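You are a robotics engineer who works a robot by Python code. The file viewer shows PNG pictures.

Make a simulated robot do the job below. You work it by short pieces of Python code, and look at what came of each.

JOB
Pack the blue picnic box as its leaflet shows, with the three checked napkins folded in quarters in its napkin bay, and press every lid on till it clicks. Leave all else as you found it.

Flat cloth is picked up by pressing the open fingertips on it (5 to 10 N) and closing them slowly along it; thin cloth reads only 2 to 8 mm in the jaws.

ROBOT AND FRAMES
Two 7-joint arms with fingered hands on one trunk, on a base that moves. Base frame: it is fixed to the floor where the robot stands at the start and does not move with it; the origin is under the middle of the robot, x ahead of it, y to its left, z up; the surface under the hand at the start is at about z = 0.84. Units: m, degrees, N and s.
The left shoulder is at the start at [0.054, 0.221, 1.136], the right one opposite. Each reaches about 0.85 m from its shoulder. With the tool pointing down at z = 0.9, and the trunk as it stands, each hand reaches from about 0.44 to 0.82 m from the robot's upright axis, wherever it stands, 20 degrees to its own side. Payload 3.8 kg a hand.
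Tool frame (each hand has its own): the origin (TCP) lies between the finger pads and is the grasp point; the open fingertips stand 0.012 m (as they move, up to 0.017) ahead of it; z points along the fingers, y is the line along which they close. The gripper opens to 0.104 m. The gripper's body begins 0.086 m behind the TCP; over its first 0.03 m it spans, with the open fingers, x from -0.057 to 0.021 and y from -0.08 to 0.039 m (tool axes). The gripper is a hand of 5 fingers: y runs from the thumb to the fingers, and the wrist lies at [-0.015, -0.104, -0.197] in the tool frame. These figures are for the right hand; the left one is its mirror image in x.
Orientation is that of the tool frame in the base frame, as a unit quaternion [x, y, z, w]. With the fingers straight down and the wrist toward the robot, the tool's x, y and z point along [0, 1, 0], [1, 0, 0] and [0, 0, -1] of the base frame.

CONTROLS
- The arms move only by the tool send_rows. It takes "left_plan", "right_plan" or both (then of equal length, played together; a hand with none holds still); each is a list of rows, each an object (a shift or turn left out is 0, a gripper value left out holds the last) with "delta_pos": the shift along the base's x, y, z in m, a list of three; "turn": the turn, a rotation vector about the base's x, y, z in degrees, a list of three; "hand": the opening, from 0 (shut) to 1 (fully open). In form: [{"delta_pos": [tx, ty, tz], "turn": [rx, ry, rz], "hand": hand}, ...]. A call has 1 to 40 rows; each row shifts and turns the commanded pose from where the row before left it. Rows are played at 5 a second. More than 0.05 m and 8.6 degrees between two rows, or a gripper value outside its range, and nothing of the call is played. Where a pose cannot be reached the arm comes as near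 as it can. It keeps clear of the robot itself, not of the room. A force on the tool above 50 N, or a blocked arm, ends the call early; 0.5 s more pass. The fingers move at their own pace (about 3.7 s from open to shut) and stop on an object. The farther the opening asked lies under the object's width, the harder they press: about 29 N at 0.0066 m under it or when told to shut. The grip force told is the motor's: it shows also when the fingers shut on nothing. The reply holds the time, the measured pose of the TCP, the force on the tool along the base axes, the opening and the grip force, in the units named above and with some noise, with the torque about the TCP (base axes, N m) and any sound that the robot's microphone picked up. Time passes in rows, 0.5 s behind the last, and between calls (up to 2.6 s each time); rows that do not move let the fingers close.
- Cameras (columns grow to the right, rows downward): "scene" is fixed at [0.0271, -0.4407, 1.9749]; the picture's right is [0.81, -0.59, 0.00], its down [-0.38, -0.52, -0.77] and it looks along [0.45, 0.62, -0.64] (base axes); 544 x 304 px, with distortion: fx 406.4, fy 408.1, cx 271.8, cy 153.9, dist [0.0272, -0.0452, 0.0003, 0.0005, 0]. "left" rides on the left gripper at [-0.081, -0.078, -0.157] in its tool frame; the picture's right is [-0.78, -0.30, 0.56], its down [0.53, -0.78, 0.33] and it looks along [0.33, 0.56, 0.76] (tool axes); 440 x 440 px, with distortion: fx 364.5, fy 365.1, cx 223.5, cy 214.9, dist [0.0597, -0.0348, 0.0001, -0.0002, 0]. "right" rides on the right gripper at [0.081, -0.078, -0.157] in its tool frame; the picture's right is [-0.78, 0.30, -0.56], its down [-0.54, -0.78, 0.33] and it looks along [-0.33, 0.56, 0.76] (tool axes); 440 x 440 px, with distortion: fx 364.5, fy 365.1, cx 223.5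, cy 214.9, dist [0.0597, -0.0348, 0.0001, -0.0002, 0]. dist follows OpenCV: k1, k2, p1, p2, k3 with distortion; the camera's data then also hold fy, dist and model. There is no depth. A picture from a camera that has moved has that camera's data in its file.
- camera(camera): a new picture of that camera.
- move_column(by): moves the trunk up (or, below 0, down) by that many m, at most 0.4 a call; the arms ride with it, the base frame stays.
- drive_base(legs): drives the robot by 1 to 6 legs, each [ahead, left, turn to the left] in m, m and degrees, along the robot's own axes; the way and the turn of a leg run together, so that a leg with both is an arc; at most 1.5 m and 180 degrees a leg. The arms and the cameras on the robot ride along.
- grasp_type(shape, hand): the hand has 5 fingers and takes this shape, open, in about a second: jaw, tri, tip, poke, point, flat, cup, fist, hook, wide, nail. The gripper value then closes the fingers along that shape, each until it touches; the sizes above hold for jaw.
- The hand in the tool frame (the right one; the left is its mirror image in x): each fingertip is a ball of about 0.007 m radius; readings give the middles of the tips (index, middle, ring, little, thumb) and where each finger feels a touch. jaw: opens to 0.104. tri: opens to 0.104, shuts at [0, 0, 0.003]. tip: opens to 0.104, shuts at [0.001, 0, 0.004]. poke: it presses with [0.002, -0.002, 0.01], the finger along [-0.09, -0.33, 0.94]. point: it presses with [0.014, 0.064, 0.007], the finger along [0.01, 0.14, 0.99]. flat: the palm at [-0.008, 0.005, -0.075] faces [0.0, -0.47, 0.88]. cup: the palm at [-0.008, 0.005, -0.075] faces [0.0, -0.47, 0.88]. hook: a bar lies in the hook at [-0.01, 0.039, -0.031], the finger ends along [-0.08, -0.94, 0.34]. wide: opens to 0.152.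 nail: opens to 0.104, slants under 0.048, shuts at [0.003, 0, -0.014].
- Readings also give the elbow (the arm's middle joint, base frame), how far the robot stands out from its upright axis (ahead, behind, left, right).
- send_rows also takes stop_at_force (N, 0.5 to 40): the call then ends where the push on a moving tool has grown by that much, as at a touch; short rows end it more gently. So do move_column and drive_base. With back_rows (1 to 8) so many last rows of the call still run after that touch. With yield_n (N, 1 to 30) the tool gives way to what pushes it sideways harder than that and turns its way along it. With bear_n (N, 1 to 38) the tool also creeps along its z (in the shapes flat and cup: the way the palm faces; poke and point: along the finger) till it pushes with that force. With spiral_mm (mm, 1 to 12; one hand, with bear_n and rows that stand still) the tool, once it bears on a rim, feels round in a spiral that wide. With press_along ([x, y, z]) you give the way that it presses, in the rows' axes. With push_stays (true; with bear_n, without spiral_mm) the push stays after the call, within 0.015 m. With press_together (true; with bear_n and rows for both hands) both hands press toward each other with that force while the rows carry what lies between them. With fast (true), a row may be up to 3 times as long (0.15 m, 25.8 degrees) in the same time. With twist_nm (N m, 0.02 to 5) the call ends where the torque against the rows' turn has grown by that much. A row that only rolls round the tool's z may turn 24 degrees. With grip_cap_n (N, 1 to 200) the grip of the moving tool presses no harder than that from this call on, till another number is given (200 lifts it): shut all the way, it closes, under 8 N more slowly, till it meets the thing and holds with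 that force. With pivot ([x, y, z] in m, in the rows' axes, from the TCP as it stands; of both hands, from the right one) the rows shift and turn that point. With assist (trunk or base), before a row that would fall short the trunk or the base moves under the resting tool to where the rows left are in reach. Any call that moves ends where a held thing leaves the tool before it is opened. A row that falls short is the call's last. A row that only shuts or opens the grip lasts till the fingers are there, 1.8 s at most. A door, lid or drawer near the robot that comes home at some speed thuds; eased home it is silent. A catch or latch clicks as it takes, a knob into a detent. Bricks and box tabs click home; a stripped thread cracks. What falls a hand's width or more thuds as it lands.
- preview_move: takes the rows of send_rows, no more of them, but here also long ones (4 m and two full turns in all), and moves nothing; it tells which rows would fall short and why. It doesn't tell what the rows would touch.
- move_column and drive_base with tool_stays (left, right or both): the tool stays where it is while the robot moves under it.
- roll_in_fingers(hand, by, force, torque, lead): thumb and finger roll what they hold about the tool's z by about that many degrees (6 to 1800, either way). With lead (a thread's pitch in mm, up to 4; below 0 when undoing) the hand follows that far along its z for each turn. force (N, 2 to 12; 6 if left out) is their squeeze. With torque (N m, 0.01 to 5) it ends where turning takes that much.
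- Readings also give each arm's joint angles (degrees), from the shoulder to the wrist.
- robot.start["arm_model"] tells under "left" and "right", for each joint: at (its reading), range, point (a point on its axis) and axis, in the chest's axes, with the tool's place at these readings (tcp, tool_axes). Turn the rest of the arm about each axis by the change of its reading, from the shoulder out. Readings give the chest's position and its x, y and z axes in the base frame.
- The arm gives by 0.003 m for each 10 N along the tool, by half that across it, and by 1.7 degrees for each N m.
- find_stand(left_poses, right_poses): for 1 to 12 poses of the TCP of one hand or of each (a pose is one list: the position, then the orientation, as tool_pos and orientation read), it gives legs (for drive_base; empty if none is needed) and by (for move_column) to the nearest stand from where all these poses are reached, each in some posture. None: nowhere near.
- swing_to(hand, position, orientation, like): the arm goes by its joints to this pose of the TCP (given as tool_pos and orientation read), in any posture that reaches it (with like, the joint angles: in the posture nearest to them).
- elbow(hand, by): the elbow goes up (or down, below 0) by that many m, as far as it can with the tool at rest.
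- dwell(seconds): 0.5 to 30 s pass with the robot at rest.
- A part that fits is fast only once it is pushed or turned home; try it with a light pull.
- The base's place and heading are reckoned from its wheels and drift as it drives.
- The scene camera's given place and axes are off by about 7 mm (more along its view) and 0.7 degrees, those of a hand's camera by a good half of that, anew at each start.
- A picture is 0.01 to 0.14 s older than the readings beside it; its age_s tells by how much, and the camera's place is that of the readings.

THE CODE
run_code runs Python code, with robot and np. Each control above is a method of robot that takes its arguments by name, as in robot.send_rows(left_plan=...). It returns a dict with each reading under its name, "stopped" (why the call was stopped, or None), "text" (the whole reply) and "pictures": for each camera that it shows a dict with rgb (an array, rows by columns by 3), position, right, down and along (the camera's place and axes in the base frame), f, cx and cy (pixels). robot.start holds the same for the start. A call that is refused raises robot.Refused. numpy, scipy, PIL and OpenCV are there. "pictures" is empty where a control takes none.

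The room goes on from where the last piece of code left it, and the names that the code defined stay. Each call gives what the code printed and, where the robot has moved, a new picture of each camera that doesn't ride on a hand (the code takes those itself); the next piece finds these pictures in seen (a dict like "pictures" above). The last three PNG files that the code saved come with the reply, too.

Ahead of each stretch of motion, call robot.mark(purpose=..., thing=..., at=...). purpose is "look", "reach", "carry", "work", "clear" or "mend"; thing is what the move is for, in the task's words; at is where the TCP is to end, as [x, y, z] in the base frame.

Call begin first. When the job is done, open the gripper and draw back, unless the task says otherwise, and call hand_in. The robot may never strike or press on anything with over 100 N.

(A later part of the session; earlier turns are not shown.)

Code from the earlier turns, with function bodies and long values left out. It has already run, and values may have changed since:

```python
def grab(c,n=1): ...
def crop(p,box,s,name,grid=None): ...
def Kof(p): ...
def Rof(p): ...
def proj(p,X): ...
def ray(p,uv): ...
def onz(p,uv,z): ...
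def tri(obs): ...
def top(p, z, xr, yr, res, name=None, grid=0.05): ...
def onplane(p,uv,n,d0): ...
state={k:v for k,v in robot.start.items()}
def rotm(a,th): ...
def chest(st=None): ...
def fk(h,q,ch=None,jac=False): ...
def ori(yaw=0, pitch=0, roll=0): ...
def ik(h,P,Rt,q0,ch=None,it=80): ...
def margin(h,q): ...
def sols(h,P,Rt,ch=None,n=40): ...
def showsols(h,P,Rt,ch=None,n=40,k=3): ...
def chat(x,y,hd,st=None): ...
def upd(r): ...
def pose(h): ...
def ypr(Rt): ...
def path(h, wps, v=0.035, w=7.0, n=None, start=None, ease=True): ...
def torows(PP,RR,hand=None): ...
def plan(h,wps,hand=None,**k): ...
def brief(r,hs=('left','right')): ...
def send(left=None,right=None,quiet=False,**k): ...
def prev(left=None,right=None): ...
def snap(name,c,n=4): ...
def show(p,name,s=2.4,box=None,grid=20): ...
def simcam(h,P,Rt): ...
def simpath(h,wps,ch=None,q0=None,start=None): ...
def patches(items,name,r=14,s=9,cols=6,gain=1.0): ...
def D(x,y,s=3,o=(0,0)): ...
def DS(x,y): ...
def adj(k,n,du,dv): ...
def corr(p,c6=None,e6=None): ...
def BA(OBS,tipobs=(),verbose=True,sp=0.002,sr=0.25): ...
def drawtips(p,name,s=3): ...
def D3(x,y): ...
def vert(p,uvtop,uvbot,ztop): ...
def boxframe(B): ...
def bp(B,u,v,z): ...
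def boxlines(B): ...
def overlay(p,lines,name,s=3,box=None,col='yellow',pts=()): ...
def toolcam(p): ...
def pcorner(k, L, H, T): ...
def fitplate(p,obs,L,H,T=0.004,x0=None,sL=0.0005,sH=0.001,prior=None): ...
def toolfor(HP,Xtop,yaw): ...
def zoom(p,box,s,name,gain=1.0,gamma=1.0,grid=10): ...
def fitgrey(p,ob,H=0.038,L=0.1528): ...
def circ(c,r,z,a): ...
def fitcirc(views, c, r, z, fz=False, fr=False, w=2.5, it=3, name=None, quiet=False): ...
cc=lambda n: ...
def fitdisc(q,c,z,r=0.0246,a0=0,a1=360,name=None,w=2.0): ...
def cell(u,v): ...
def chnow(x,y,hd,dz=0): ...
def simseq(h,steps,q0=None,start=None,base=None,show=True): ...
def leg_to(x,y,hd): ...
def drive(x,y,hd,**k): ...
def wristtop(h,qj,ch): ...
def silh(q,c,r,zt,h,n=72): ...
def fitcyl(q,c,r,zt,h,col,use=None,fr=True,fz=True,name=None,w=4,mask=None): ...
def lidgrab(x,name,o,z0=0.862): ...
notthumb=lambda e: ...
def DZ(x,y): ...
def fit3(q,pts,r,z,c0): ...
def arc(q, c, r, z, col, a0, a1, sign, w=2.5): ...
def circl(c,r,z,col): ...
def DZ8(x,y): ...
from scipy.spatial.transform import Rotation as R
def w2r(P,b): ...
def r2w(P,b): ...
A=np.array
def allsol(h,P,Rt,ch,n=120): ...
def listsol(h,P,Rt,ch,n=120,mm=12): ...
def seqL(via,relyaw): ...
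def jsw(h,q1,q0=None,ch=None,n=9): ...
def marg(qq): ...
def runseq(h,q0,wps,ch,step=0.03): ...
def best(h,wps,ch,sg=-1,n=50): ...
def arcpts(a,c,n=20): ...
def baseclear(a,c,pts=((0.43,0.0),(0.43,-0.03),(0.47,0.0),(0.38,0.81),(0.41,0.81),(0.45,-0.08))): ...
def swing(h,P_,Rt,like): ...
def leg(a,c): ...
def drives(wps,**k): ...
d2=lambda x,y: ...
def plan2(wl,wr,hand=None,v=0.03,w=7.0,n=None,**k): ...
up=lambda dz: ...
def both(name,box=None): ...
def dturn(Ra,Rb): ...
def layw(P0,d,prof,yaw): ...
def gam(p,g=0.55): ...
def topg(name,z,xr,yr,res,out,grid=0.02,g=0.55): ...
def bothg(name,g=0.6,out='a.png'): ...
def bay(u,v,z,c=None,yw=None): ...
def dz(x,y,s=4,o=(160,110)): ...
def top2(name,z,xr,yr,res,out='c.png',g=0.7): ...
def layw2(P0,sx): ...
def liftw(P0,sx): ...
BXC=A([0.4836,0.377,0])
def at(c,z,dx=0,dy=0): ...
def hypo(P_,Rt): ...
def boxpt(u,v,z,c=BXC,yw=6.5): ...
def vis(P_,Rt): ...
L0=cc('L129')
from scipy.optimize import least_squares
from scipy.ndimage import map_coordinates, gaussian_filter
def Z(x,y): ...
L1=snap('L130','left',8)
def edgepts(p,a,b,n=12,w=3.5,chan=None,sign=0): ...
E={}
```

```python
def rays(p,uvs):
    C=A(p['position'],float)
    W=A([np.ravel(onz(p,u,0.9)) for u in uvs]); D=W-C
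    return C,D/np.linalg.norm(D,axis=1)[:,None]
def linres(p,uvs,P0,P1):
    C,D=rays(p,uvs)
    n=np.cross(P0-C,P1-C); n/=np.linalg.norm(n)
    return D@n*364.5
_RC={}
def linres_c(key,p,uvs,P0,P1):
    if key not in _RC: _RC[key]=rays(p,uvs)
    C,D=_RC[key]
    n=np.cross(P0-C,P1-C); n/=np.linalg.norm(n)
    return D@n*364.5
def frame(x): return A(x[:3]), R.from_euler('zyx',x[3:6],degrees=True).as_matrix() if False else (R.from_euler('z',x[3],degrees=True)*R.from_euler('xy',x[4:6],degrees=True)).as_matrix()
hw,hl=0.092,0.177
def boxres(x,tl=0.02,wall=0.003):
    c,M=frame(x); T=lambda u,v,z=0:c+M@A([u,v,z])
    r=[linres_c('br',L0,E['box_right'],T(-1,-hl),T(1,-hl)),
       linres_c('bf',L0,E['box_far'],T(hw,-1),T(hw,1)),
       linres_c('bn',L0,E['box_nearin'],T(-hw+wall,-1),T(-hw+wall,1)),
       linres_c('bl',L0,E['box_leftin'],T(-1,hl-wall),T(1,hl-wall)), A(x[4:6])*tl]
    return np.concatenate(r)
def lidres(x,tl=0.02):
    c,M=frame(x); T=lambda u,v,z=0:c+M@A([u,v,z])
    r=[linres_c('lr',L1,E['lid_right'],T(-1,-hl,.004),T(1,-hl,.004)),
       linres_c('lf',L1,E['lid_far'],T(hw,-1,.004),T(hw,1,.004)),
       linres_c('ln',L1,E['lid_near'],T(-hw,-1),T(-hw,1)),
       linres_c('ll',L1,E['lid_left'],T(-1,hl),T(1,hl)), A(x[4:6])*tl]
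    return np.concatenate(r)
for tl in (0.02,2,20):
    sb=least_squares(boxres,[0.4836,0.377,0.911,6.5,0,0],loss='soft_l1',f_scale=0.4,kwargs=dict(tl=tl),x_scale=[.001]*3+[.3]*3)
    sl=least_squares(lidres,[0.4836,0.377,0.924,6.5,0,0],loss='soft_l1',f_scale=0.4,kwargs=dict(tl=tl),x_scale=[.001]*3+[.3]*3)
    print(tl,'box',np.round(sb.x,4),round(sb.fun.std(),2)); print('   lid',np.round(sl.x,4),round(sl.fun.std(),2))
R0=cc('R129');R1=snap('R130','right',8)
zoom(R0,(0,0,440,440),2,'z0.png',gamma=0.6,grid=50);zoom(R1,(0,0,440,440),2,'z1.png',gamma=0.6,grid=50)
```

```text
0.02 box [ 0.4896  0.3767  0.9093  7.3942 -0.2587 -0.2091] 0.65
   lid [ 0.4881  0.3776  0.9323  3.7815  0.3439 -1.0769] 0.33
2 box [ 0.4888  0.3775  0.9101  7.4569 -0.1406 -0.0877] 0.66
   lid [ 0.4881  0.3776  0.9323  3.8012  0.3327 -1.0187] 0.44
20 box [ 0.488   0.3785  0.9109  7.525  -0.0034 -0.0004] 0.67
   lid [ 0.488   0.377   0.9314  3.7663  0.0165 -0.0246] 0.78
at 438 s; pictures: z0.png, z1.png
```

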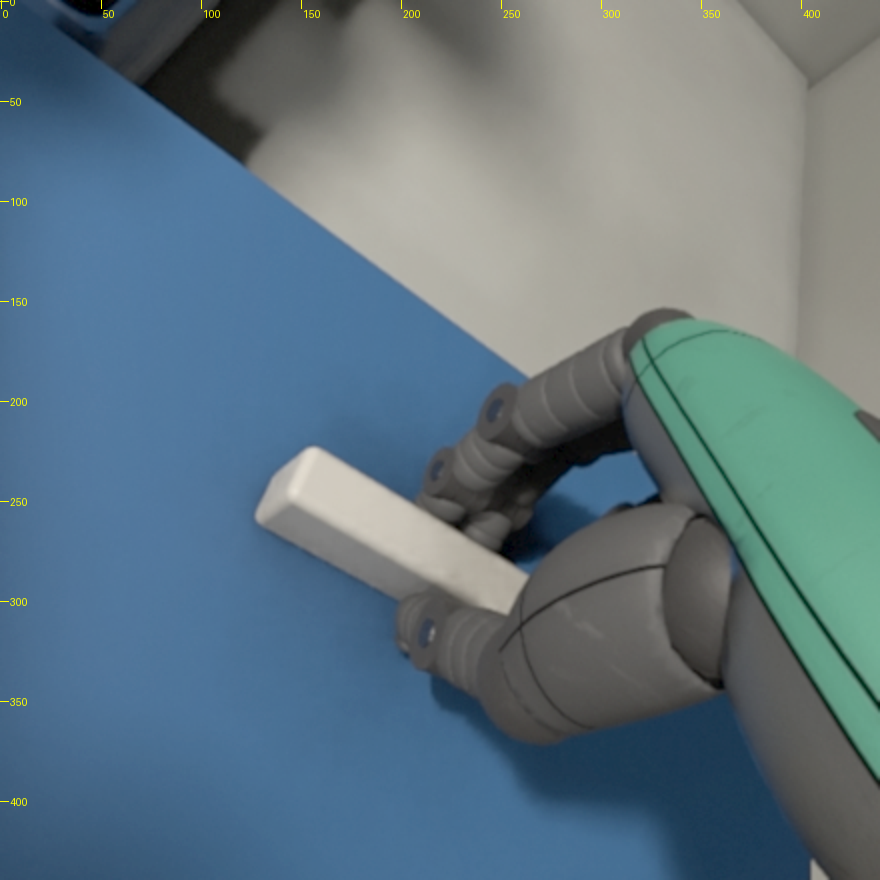

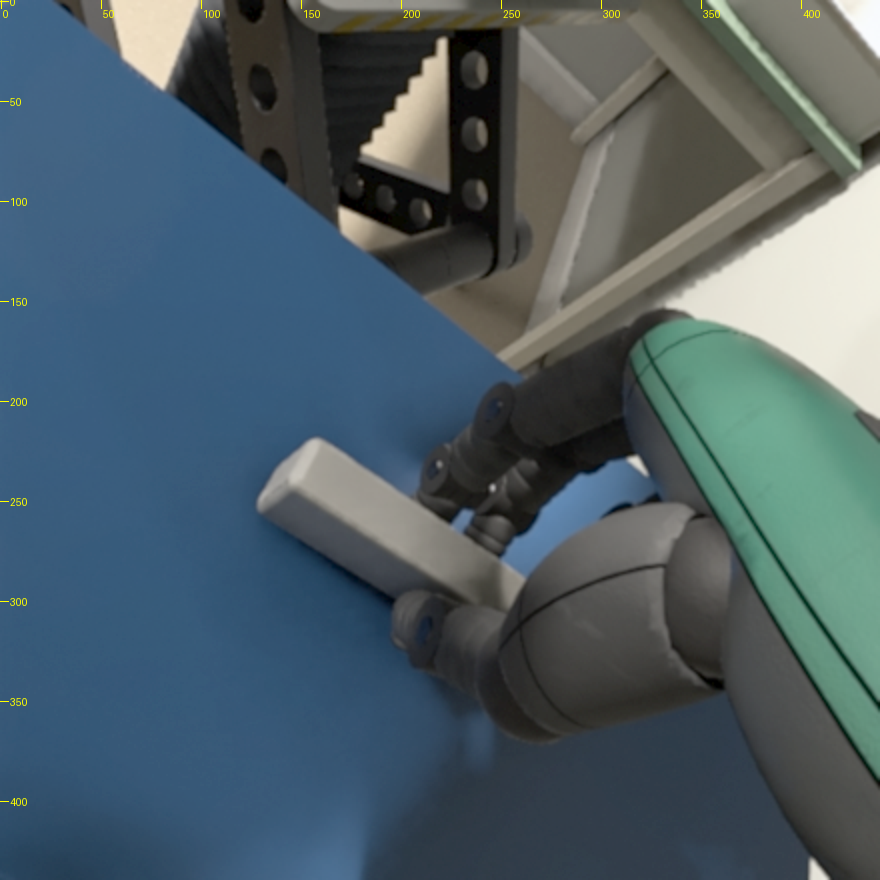

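```python
zoom(L0,(80,0,240,160),7,'z0.png',gain=1.0,gamma=0.6)
Rr=R1
zoom(L1,(170,70,260,175),10,'z1.png',gain=1.3,gamma=0.5)
st=state() if callable(state) else state
print({k:v for k,v in st.items() if 'tip' in k or 'touch' in k} if isinstance(st,dict) else type(st))
```

```text
{'left_fingertips': [[-0.0052, 0.0243, 0.0043], [0.0109, 0.0245, 0.0045], [0.0267, 0.0243, 0.0003], [0.0424, 0.0267, -0.0119], [0.0, -0.0246, 0.0037]], 'right_fingertips': [[0.0097, 0.0125, 0.0039], [-0.009, 0.0109, 0.004], [-0.0254, -0.0044, -0.066], [-0.0369, -0.0048, -0.0717], [0.0017, -0.0132, 0.0036]], 'left_touch': [None, None, None, None, [-0.0042, -0.0377, 0.0123]], 'a touch in row 4; it went on from row 6': '', 'a touch in row 5; it went on from row 6': '', 'right_touch': [[0.0103, 0.0079, 0.0041], [-0.0096, 0.0072, 0.0042], None, None, [0.0008, -0.0096, 0.0029]]}
at 438 s; pictures: z0.png, z1.png
```

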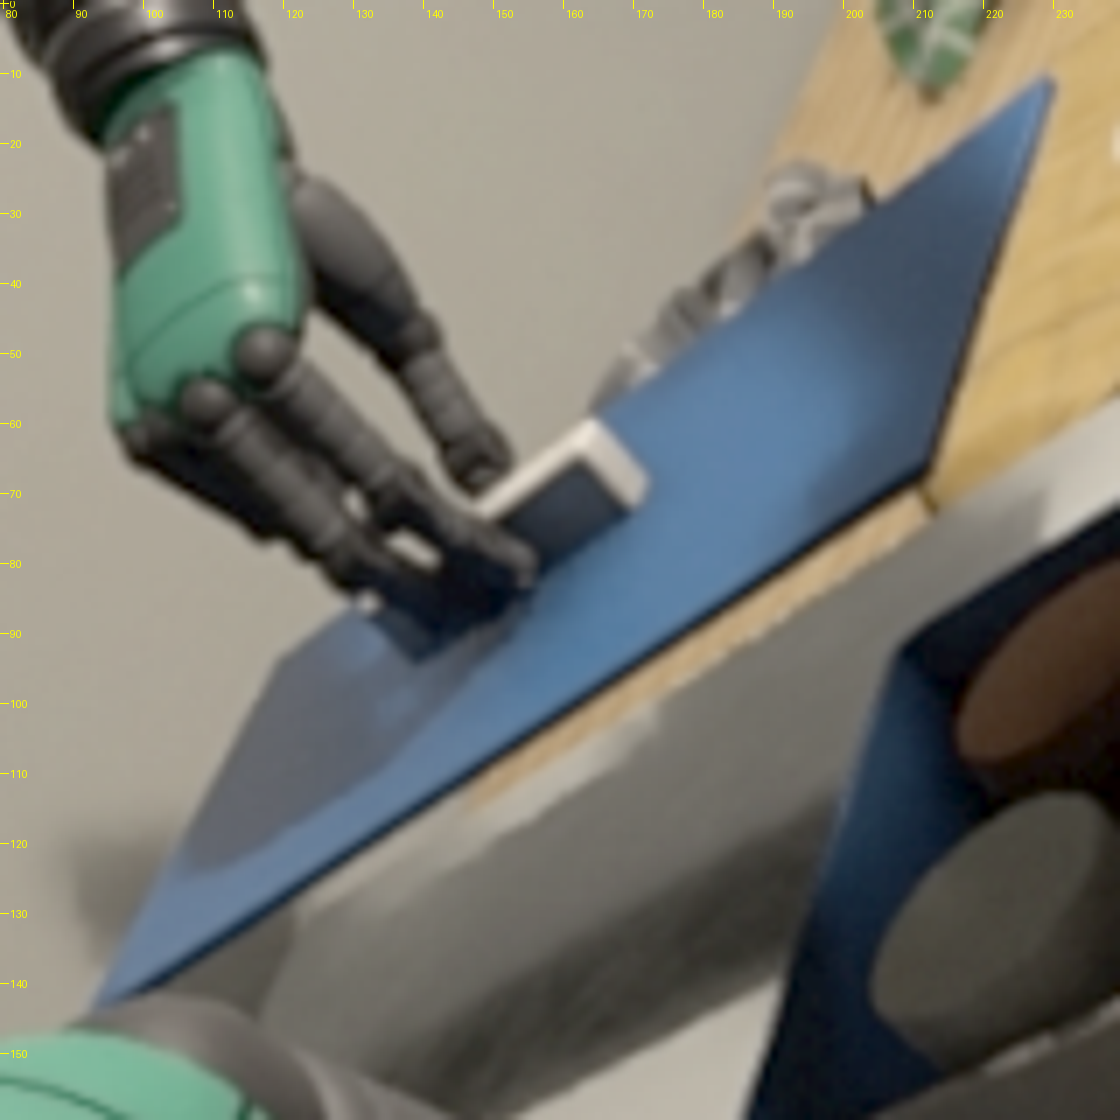

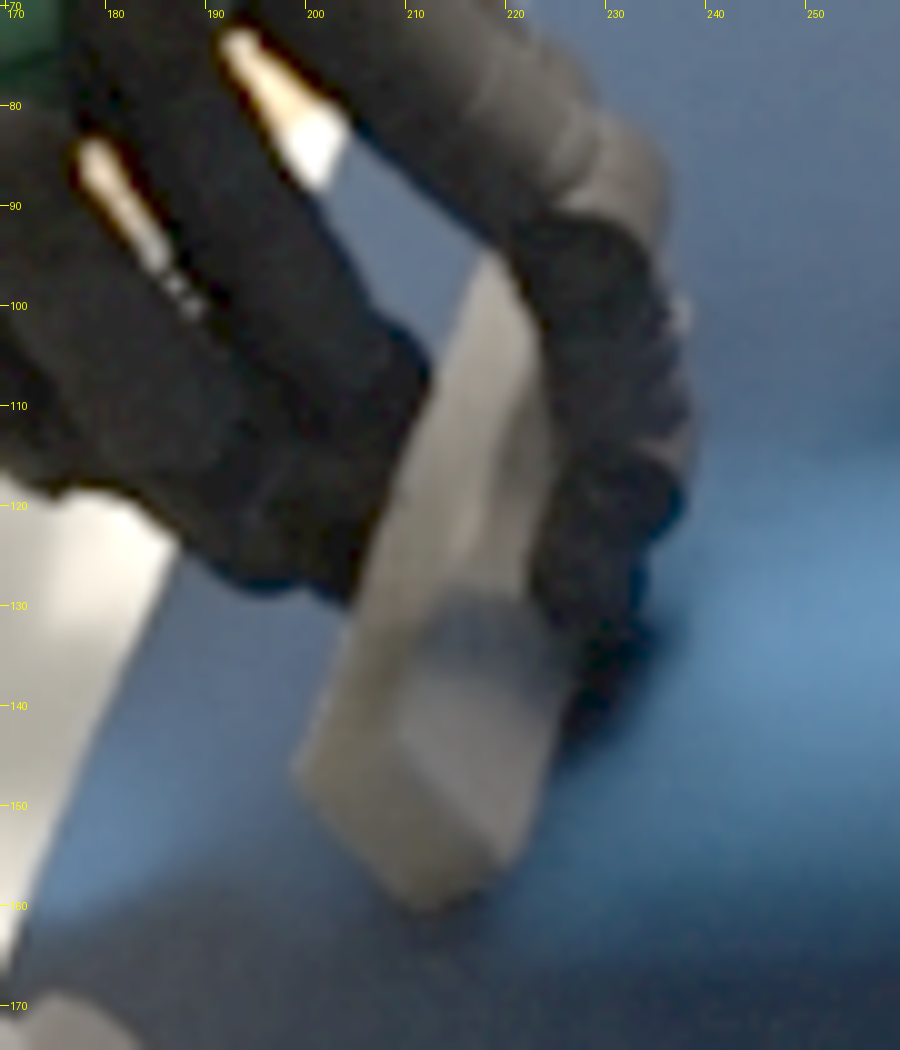

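```python
Y=lambda x,y:dz(x,y,7,(80,0))
E['a_top']=np.vstack([edgepts(L0,Y(1030,88),Y(890,196),6,w=2.5),edgepts(L0,Y(350,608),Y(290,653),3,w=2)])   # -y edge (top)
E['a_right']=edgepts(L0,Y(1048,110),Y(938,450),10,w=2.5) # -x edge (bottom visible)
E['a_bot']=edgepts(L0,Y(900,492),Y(170,980),14,w=2.0,chan=None)    # +y edge, bottom
E['a_left']=edgepts(L0,Y(270,680),Y(100,990),10,w=2.5)  # +x edge top
def lid0res(x,tl=2,k=1):
    c,M=frame(x); T=lambda u,v,z=0:c+M@A([u,v,z]); a,b=hl*k,hw*k
    r=[linres_c('a1',L0,E['a_top'],T(-1,-b,.004),T(1,-b,.004)),
       linres_c('a2',L0,E['a_right'],T(-a,-1),T(-a,1)),
       linres_c('a3',L0,E['a_bot'],T(-1,b),T(1,b)),
       linres_c('a4',L0,E['a_left'],T(a,-1,.004),T(a,1,.004)), A(x[4:6])*tl]
    return np.concatenate(r)
for k in (1,1.015,1.03):
    s0=least_squares(lid0res,[0.7646,0.112,0.927,5.8,0,0],loss='soft_l1',f_scale=0.4,kwargs=dict(tl=.5,k=k),x_scale=[.001]*3+[.3]*3)
    print(k,np.round(s0.x,4),s0.fun.std().round(2))
# fingertips of right hand projected in left camera
P,M=pose('right')
tips=[P+M@A(t) for t in state['right_fingertips']] if isinstance(state,dict) else None
print([np.round(proj(L1,t),1) for t in tips])
```

```text
1 [ 0.7717  0.1137  0.9313  6.496  -0.6635 -0.1687] 0.23
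1.015 [ 0.7798  0.1054  0.9286  6.4839 -0.6701 -0.1649] 0.23
1.03 [ 0.7878  0.0972  0.9258  6.4722 -0.6766 -0.1611] 0.23
[array([[238. , 119.1]]), array([[234.3, 130.1]]), array([[180. ,  99.7]]), array([[173. , 102.6]]), array([[220., 132.]])]
at 438 s; pictures: none, as the robot has not moved
```

```python
robot.mark(purpose='carry',thing='box lid',at=[0.4845,0.377,0.921])
rows=[{'delta_pos':[0.0002,0,-0.003],'turn':[0,0,1.2]},{'delta_pos':[0.0003,0,-0.004],'turn':[0,0,1.5]},{'delta_pos':[0.0002,0,-0.003],'turn':[0,0,1.0]}]
r=send(right=rows)
L2=snap('L131','left',8)
zoom(L2,(150,0,380,320),4,'z1.png',gain=1.3,gamma=0.5)
```

```text
right [0.4845 0.3779 0.9322] ypr [-169.6    0.2   -0.3] F [1.1, 1.0, -2.6] open 0.0088 grip 22.0 q [ 73.  91. -66. 128. 126. -88. -91.] elb [0.6201, 0.0829, 1.1419]
  t 439.5 stopped None ['right_touch: [[0.0105, 0.0065, 0.0042], [-0.0093, 0.0072, 0.004], -, -, [0.0001, -0.0093, 0.0024]]', "right joints allow a turn about the tool's z of: [50.0, -120.0]"]
at 440 s; pictures: scene, z1.png
```

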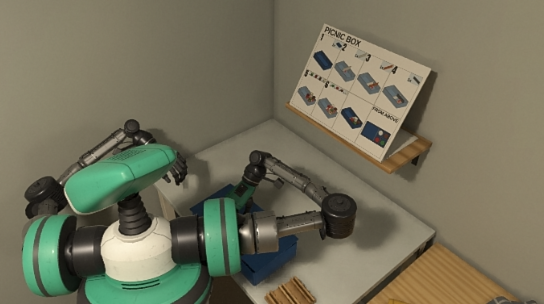

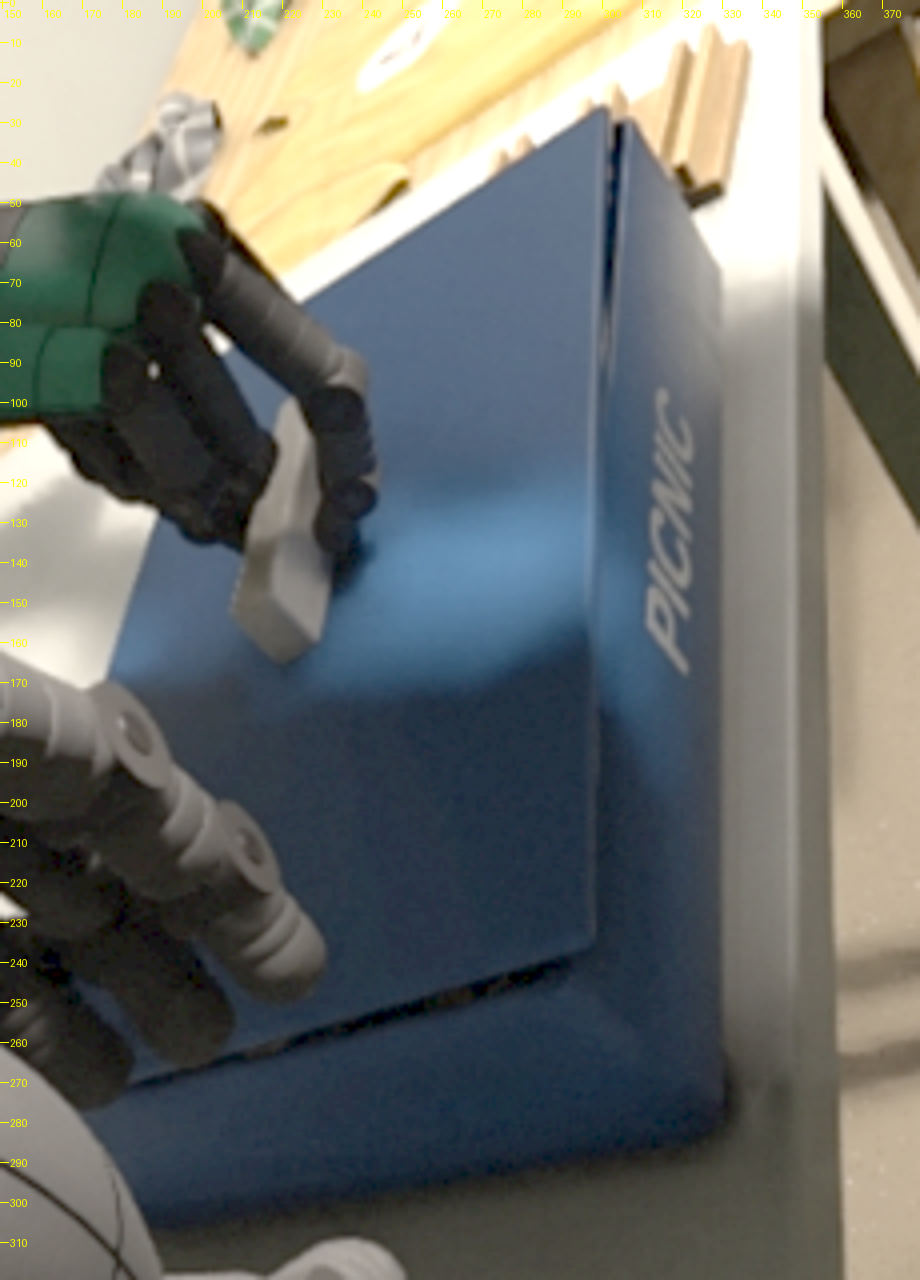

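```python
def lidedges(p,x,segs=None):
    c,M=frame(x); T=lambda u,v,z=0:np.ravel(proj(p,c+M@A([u,v,z])))
    e={}
    e['r']=np.vstack([edgepts(p,T(-0.085,-hl,.004),T(0.055,-hl,.004),12,w=3)])
    e['f']=edgepts(p,T(hw,-0.07,.004),T(hw,-0.005,.004),8,w=3)
    e['l']=edgepts(p,T(-0.08,hl,0),T(-0.01,hl,0),10,w=2.5,chan='b')
    e['n']=edgepts(p,T(-hw,-0.17,0.004),T(-hw,0.17,0.004),20,w=2.5)
    return e
L3=snap('L132','left',8); R3=snap('R132','right',4)
zoom(L3,(150,0,380,320),4,'z1.png',gain=1.3,gamma=0.5)
zoom(R3,(0,0,440,440),2,'z2.png',gamma=0.6,grid=50)
pts={'nr':Z(606,106),'nl':Z(590,942)}
for k,u in pts.items(): print(k,onz(L2,u,0.926))
```

```text
nr [[0.4269 0.1959 0.926 ]]
nl [[0.3669 0.5379 0.926 ]]
at 440 s; pictures: z1.png, z2.png
```

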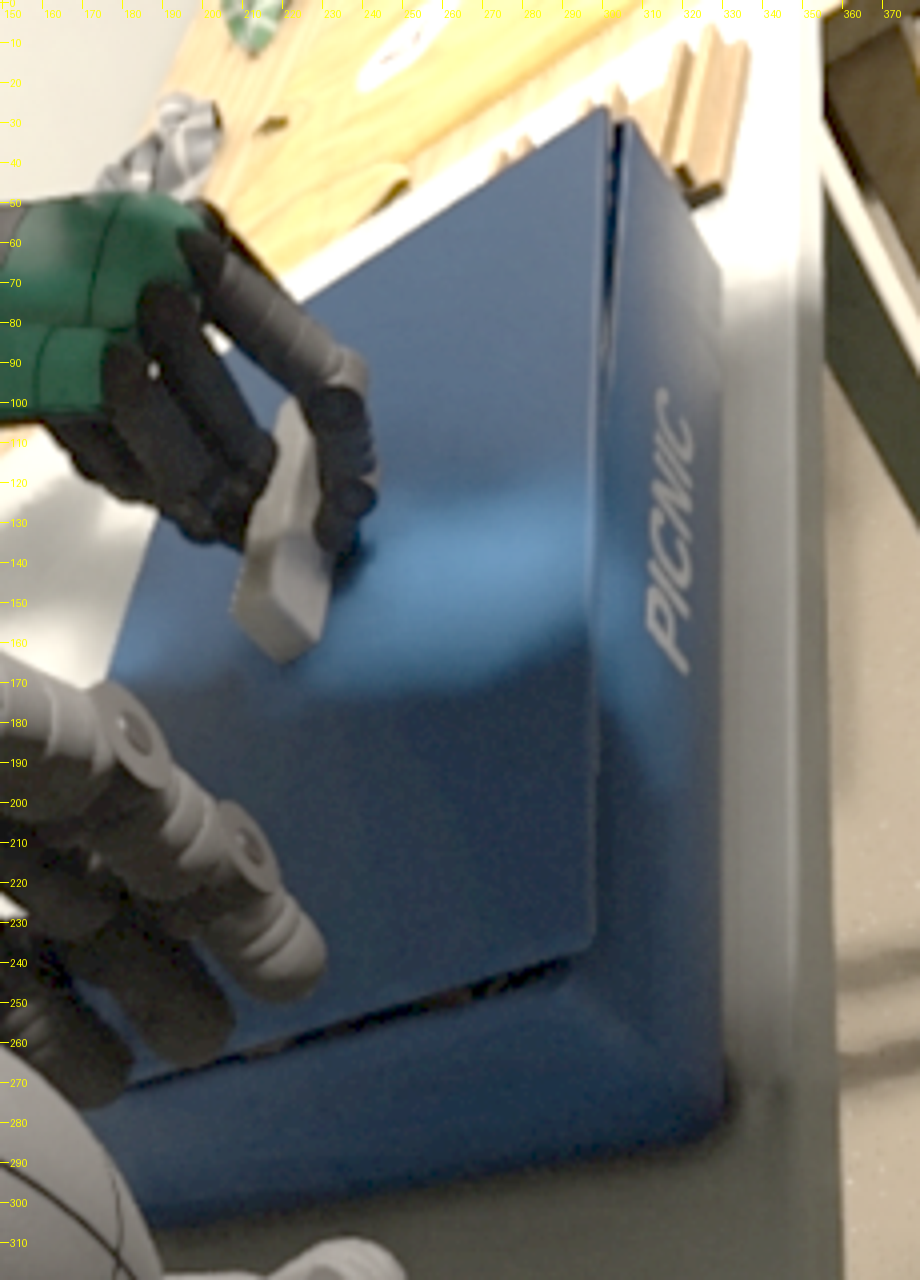

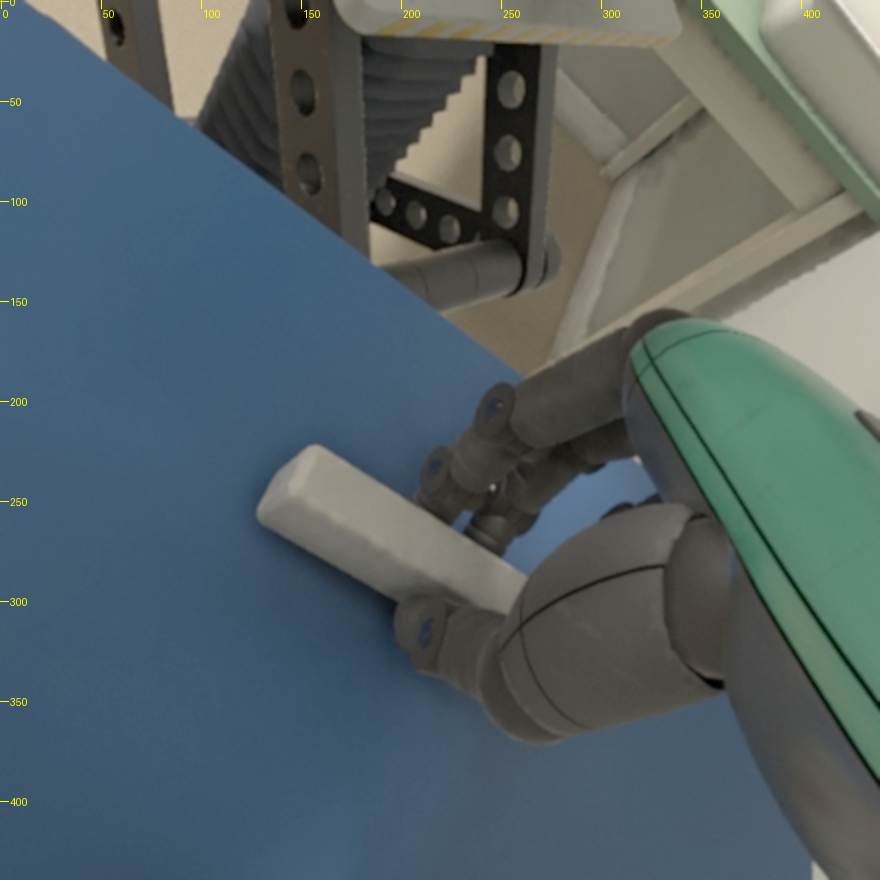

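```python
def fitlid(p,x0,it=3,tl=2,show=True):
    x=A(x0,float)
    for i in range(it):
        e=lidedges(p,x)
        RC={k:rays(p,v) for k,v in e.items()}
        def lr(k,P0,P1):
            C,D=RC[k]; n=np.cross(P0-C,P1-C); n/=np.linalg.norm(n); return D@n*364.5
        def res(x):
            c,M=frame(x); T=lambda u,v,z=0:c+M@A([u,v,z])
            return np.concatenate([lr('r',T(-1,-hl,.004),T(1,-hl,.004)),lr('f',T(hw,-1,.004),T(hw,1,.004)),lr('l',T(-1,hl),T(1,hl)),0.5*lr('n',T(-hw,-1,.002),T(-hw,1,.002)),A(x[4:6])*tl])
        s=least_squares(res,x,loss='soft_l1',f_scale=0.4,x_scale=[.001]*3+[.3]*3); x=s.x
        print(np.round(x,4),s.fun.std().round(2))
    return x,e
# manual seed
seed=dict(r=[Z(600,108),Z(310,298)],f=[Z(158,520),Z(108,675)],l=[Z(250,1044),Z(560,955)],n=[Z(609,115),Z(596,935)])
RC={k:rays(L3,v) for k,v in seed.items()}
def lr(k,P0,P1):
    C,D=RC[k]; n=np.cross(P0-C,P1-C); n/=np.linalg.norm(n); return D@n*364.5
def res(x):
    c,M=frame(x); T=lambda u,v,z=0:c+M@A([u,v,z])
    return np.concatenate([lr('r',T(-1,-hl,.004),T(1,-hl,.004)),lr('f',T(hw,-1,.004),T(hw,1,.004)),lr('l',T(-1,hl),T(1,hl)),lr('n',T(-hw,-1,0),T(-hw,1,0)),A(x[4:6])*.5])
s=least_squares(res,[0.488,0.377,0.922,10,0,0],x_scale=[.001]*3+[.3]*3);print(np.round(s.x,4),s.fun.round(2))
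xl,e=fitlid(L3,s.x)
def rect(x,z=0):
    c,M=frame(x); return [c+M@A([u,v,z]) for u,v in ((-hw,-hl),(hw,-hl),(hw,hl),(-hw,hl),(-hw,-hl))]
xb=A([0.4888,0.3775,0.9101,7.45,-0.14,-0.09])
def dense(pl,n=12): return A([a+(b-a)*t for a,b in zip(pl[:-1],pl[1:]) for t in np.linspace(0,1,n)])
def bright(p,g=0.5):
    q=dict(p); q['rgb']=(np.clip(np.asarray(p['rgb'],float)/255*1.3,0,1)**g*255).astype(np.uint8); return q
overlay(bright(L3),[dense(rect(xl,0.004))],'z1.png',s=4,box=(150,0,380,320))
overlay(bright(L0),[dense(rect(xb)),dense(rect(xb,-0.07))],'z0.png',s=4,box=(150,0,380,320))
```

```text
[ 0.4929  0.3734  0.9188  9.9123  0.0021 -0.9829] [ 0.07 -0.1  -0.27  0.27  0.33 -0.29  0.13 -0.08  0.   -0.49]
[ 0.491   0.3771  0.9212  9.9857  0.0068 -0.8092] 0.51
[ 0.4905  0.3783  0.9219  9.9873  0.0944 -0.5279] 0.5
[ 0.4904  0.3787  0.9222  9.8396  0.1416 -0.378 ] 0.46
Traceback (most recent call last):
  File "code191", line 30, in <module>
    overlay(bright(L3),[dense(rect(xl,0.004))],'z1.png',s=4,box=(150,0,380,320))
    ~~~~~~~^^^^^^^^^^^^^^^^^^^^^^^^^^^^^^^^^^^^^^^^^^^^^^^^^^^^^^^^^^^^^^^^^^^^^
  File "code19", line 32, in overlay
    if uv.min()>-5000: d.line([tuple(x) for x in uv],fill=l[2] if len(l)>2 else (255,255,0,150))
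                       ~~~~~~^^^^^^^^^^^^^^^^^^^^^^^^^^^^^^^^^^^^^^^^^^^^^^^^^^^^^^^^^^^^^^^^^^^
TypeError: color must be int or tuple
at 440 s; pictures: none, as the robot has not moved
```

```python
def segs(pl): return [(a,b) for a,b in zip(pl[:-1],pl[1:])]
overlay(bright(L3),segs(rect(xl,0.004)),'z1.png',s=4,box=(150,0,380,320))
overlay(bright(L0),segs(rect(xb))+segs(rect(xb,-0.07)),'z0.png',s=4,box=(150,0,380,320))
```

```text
at 440 s; pictures: z1.png, z0.png
```

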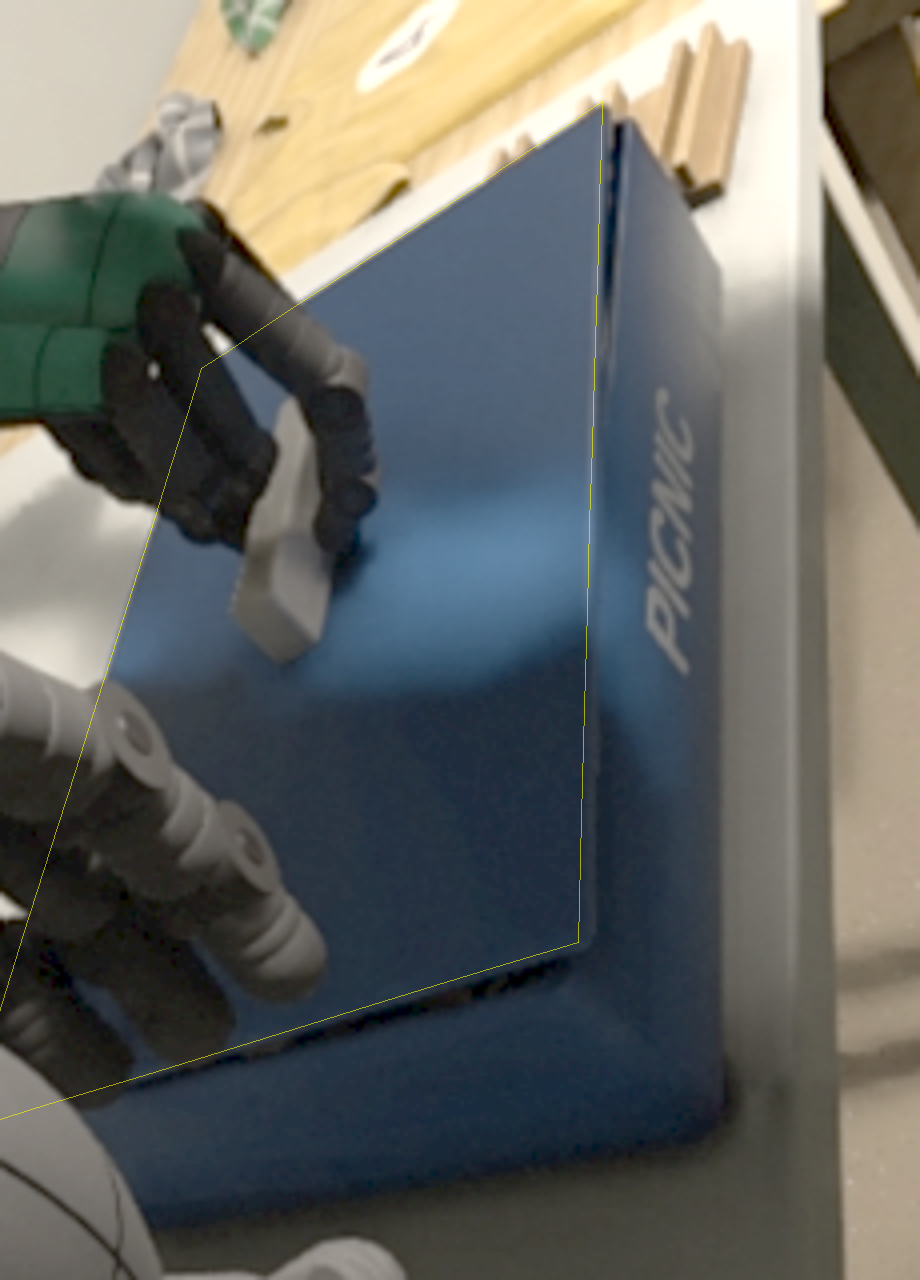

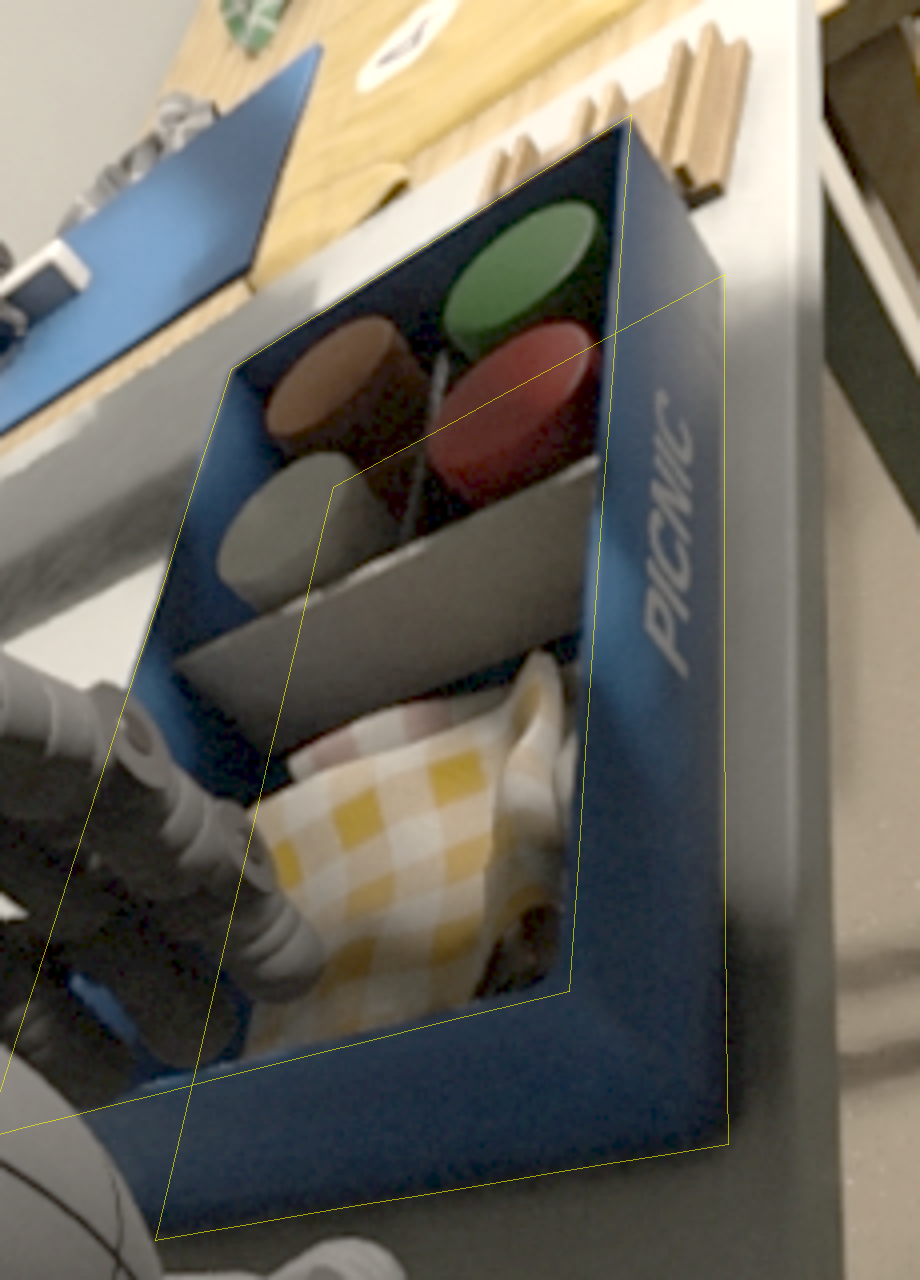

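```python
w=A([0.1,0.2,0.25,0.25,0.13,0.07])
rows=[{'delta_pos':[-0.0008*k,-0.0008*k,-0.006*k],'turn':[0,0,-2.3*k]} for k in w]
r=send(right=rows)
L4=snap('L133','left',8)
xl,e=fitlid(L4,[0.4895,0.378,0.916,7.6,0,-0.4],it=4)
overlay(bright(L4),segs(rect(xl,0.004)),'z1.png',s=4,box=(150,0,380,320))
zoom(L4,(150,0,380,320),4,'z2.png',gain=1.3,gamma=0.5)
```

```text
right [0.4843 0.3772 0.93  ] ypr [-172.     0.1   -0.5] F [2.9, 1.7, 7.3] open 0.0092 grip 21.9 q [ 72.  92. -66. 129. 126. -86. -90.] elb [0.6179, 0.0779, 1.1439]
  t 441.2 stopped None ['right_touch: [[0.0092, 0.0067, 0.004], [-0.0087, 0.0069, 0.0045], -, -, [0.0005, -0.0102, 0.0028]]', "right joints allow a turn about the tool's z of: [50.0, -120.0]"]
[ 0.488   0.3809  0.9206  8.2326  0.0253 -0.3048] 0.78
[ 0.4869  0.3812  0.923   8.3117 -0.1086  0.0313] 0.54
[ 0.4877  0.3799  0.9227  8.1297 -0.0822  0.0532] 0.54
[ 0.4882  0.3791  0.9225  8.0288 -0.0583  0.0382] 0.59
at 441 s; pictures: scene, z1.png, z2.png
```

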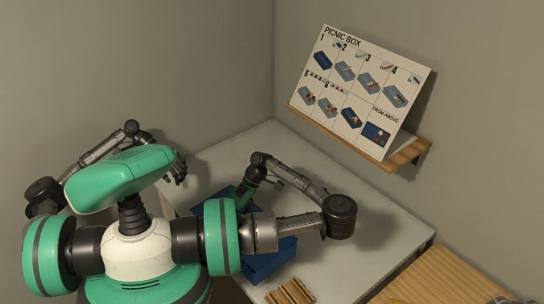

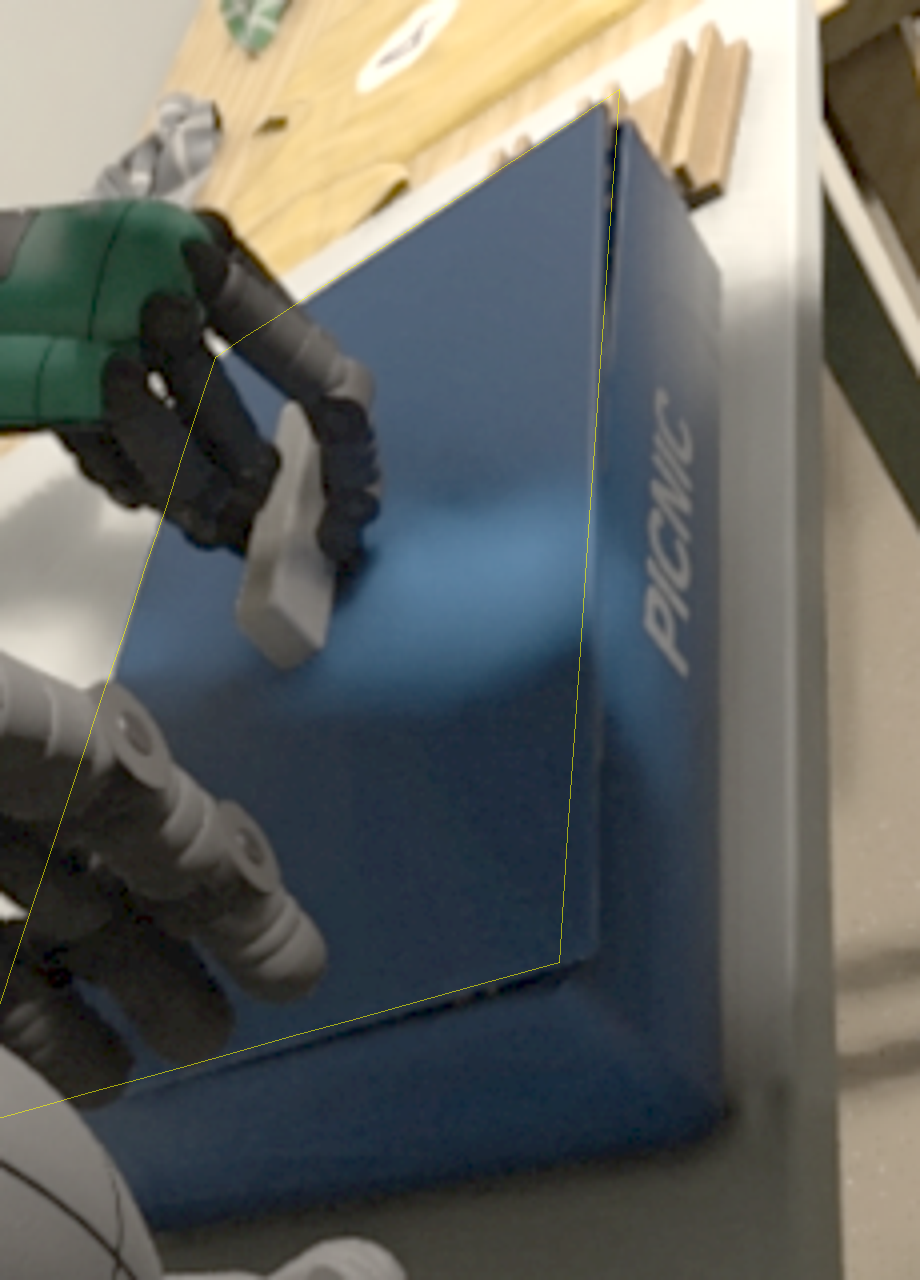

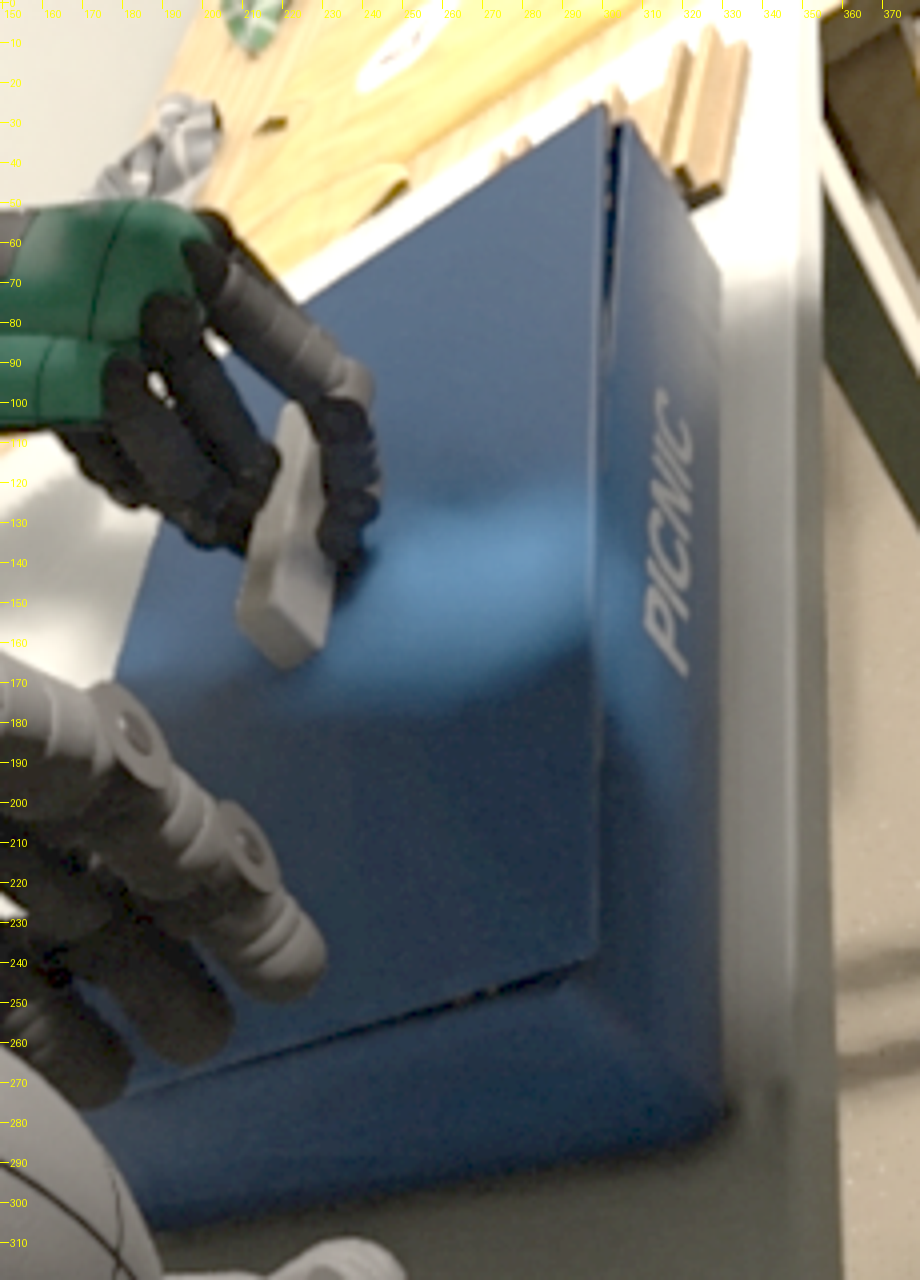

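```python
robot.mark(purpose='carry',thing='box lid',at=[0.4842,0.377,0.922])
rows=[{'delta_pos':[0,0,0.003]},{'delta_pos':[0,0,0.003]},{'delta_pos':[0,0,0.002]},{'delta_pos':[0,0,0.0]}]
r=send(right=rows)
L5=snap('L134','left',8)
zoom(L5,(150,0,380,320),4,'z2.png',gain=1.3,gamma=0.5)
```

```text
right [0.4835 0.3764 0.934 ] ypr [-171.9    0.2   -0.4] F [0.9, -0.3, -3.0] open 0.009 grip 22.0 q [ 72.  93. -66. 129. 127. -86. -90.] elb [0.6179, 0.0771, 1.1448]
  t 442.6 stopped None ['right_touch: [[0.0095, 0.0069, 0.004], [-0.0095, 0.0075, 0.0044], -, -, [0.0, -0.0091, 0.0034]]', "right joints allow a turn about the tool's z of: [50.0, -120.0]"]
at 443 s; pictures: scene, z2.png
```

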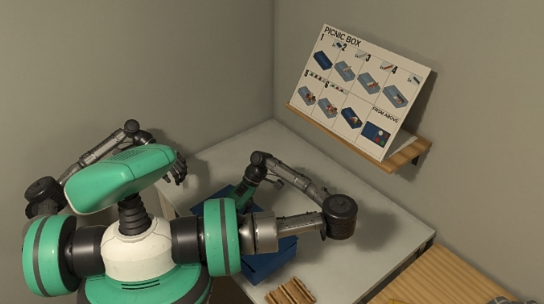

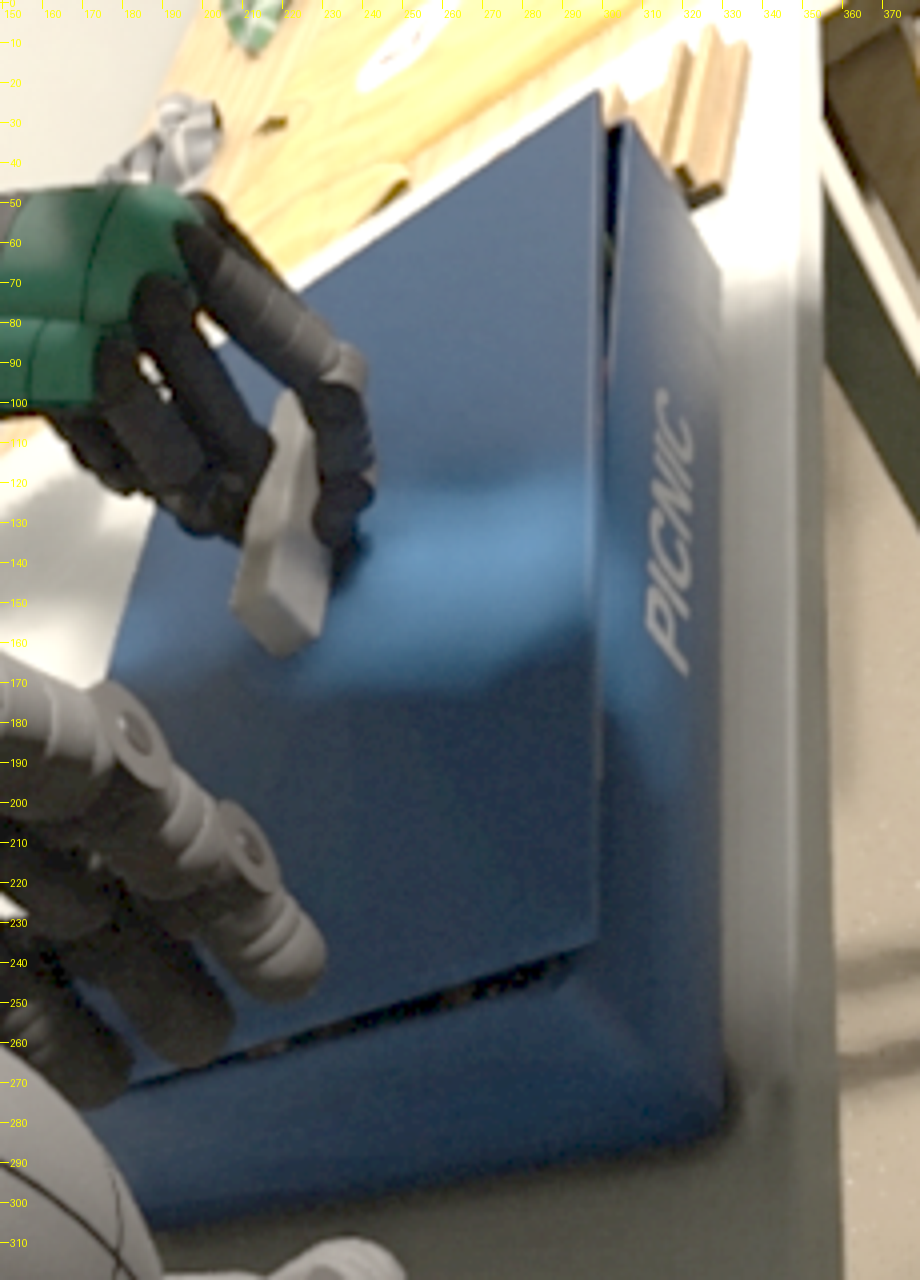

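```python
def seedfit(p,seed):
    RC={k:rays(p,v) for k,v in seed.items()}
    def lr(k,P0,P1):
        C,D=RC[k]; n=np.cross(P0-C,P1-C); n/=np.linalg.norm(n); return D@n*364.5
    def res(x):
        c,M=frame(x); T=lambda u,v,z=0:c+M@A([u,v,z])
        return np.concatenate([lr('r',T(-1,-hl,.004),T(1,-hl,.004)),lr('f',T(hw,-1,.004),T(hw,1,.004)),lr('l',T(-1,hl),T(1,hl)),lr('n',T(-hw,-1,0),T(-hw,1,0)),A(x[4:6])*.5])
    s=least_squares(res,[0.488,0.377,0.922,10,0,0],x_scale=[.001]*3+[.3]*3);print('seed',np.round(s.x,4),s.fun.round(2)); return s.x
x0=seedfit(L5,dict(r=[Z(590,94),Z(310,285)],f=[Z(152,520),Z(108,672)],l=[Z(250,1042),Z(560,952)],n=[Z(603,105),Z(600,935)]))
xl,e=fitlid(L5,x0,it=3)
overlay(bright(L5),segs(rect(xl,0.004))+segs(rect(xl,0.0)),'z1.png',s=4,box=(150,0,380,320))
R5=snap('R134','right',4);zoom(R5,(0,0,440,440),2,'z2.png',gamma=0.6,grid=50)
```

```text
seed [ 0.4921  0.3723  0.921   9.9651 -0.8325 -0.589 ] [ 0.28 -0.32  0.    0.02  0.51 -0.44  0.13 -0.07 -0.42 -0.29]
[ 0.4874  0.3789  0.9256  9.9393 -0.3672 -0.0449] 0.43
[ 0.4867  0.3792  0.9261  9.669  -0.2772 -0.0342] 0.38
[ 0.4868  0.3793  0.926   9.5943 -0.2882 -0.0585] 0.4
at 443 s; pictures: z1.png, z2.png
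```

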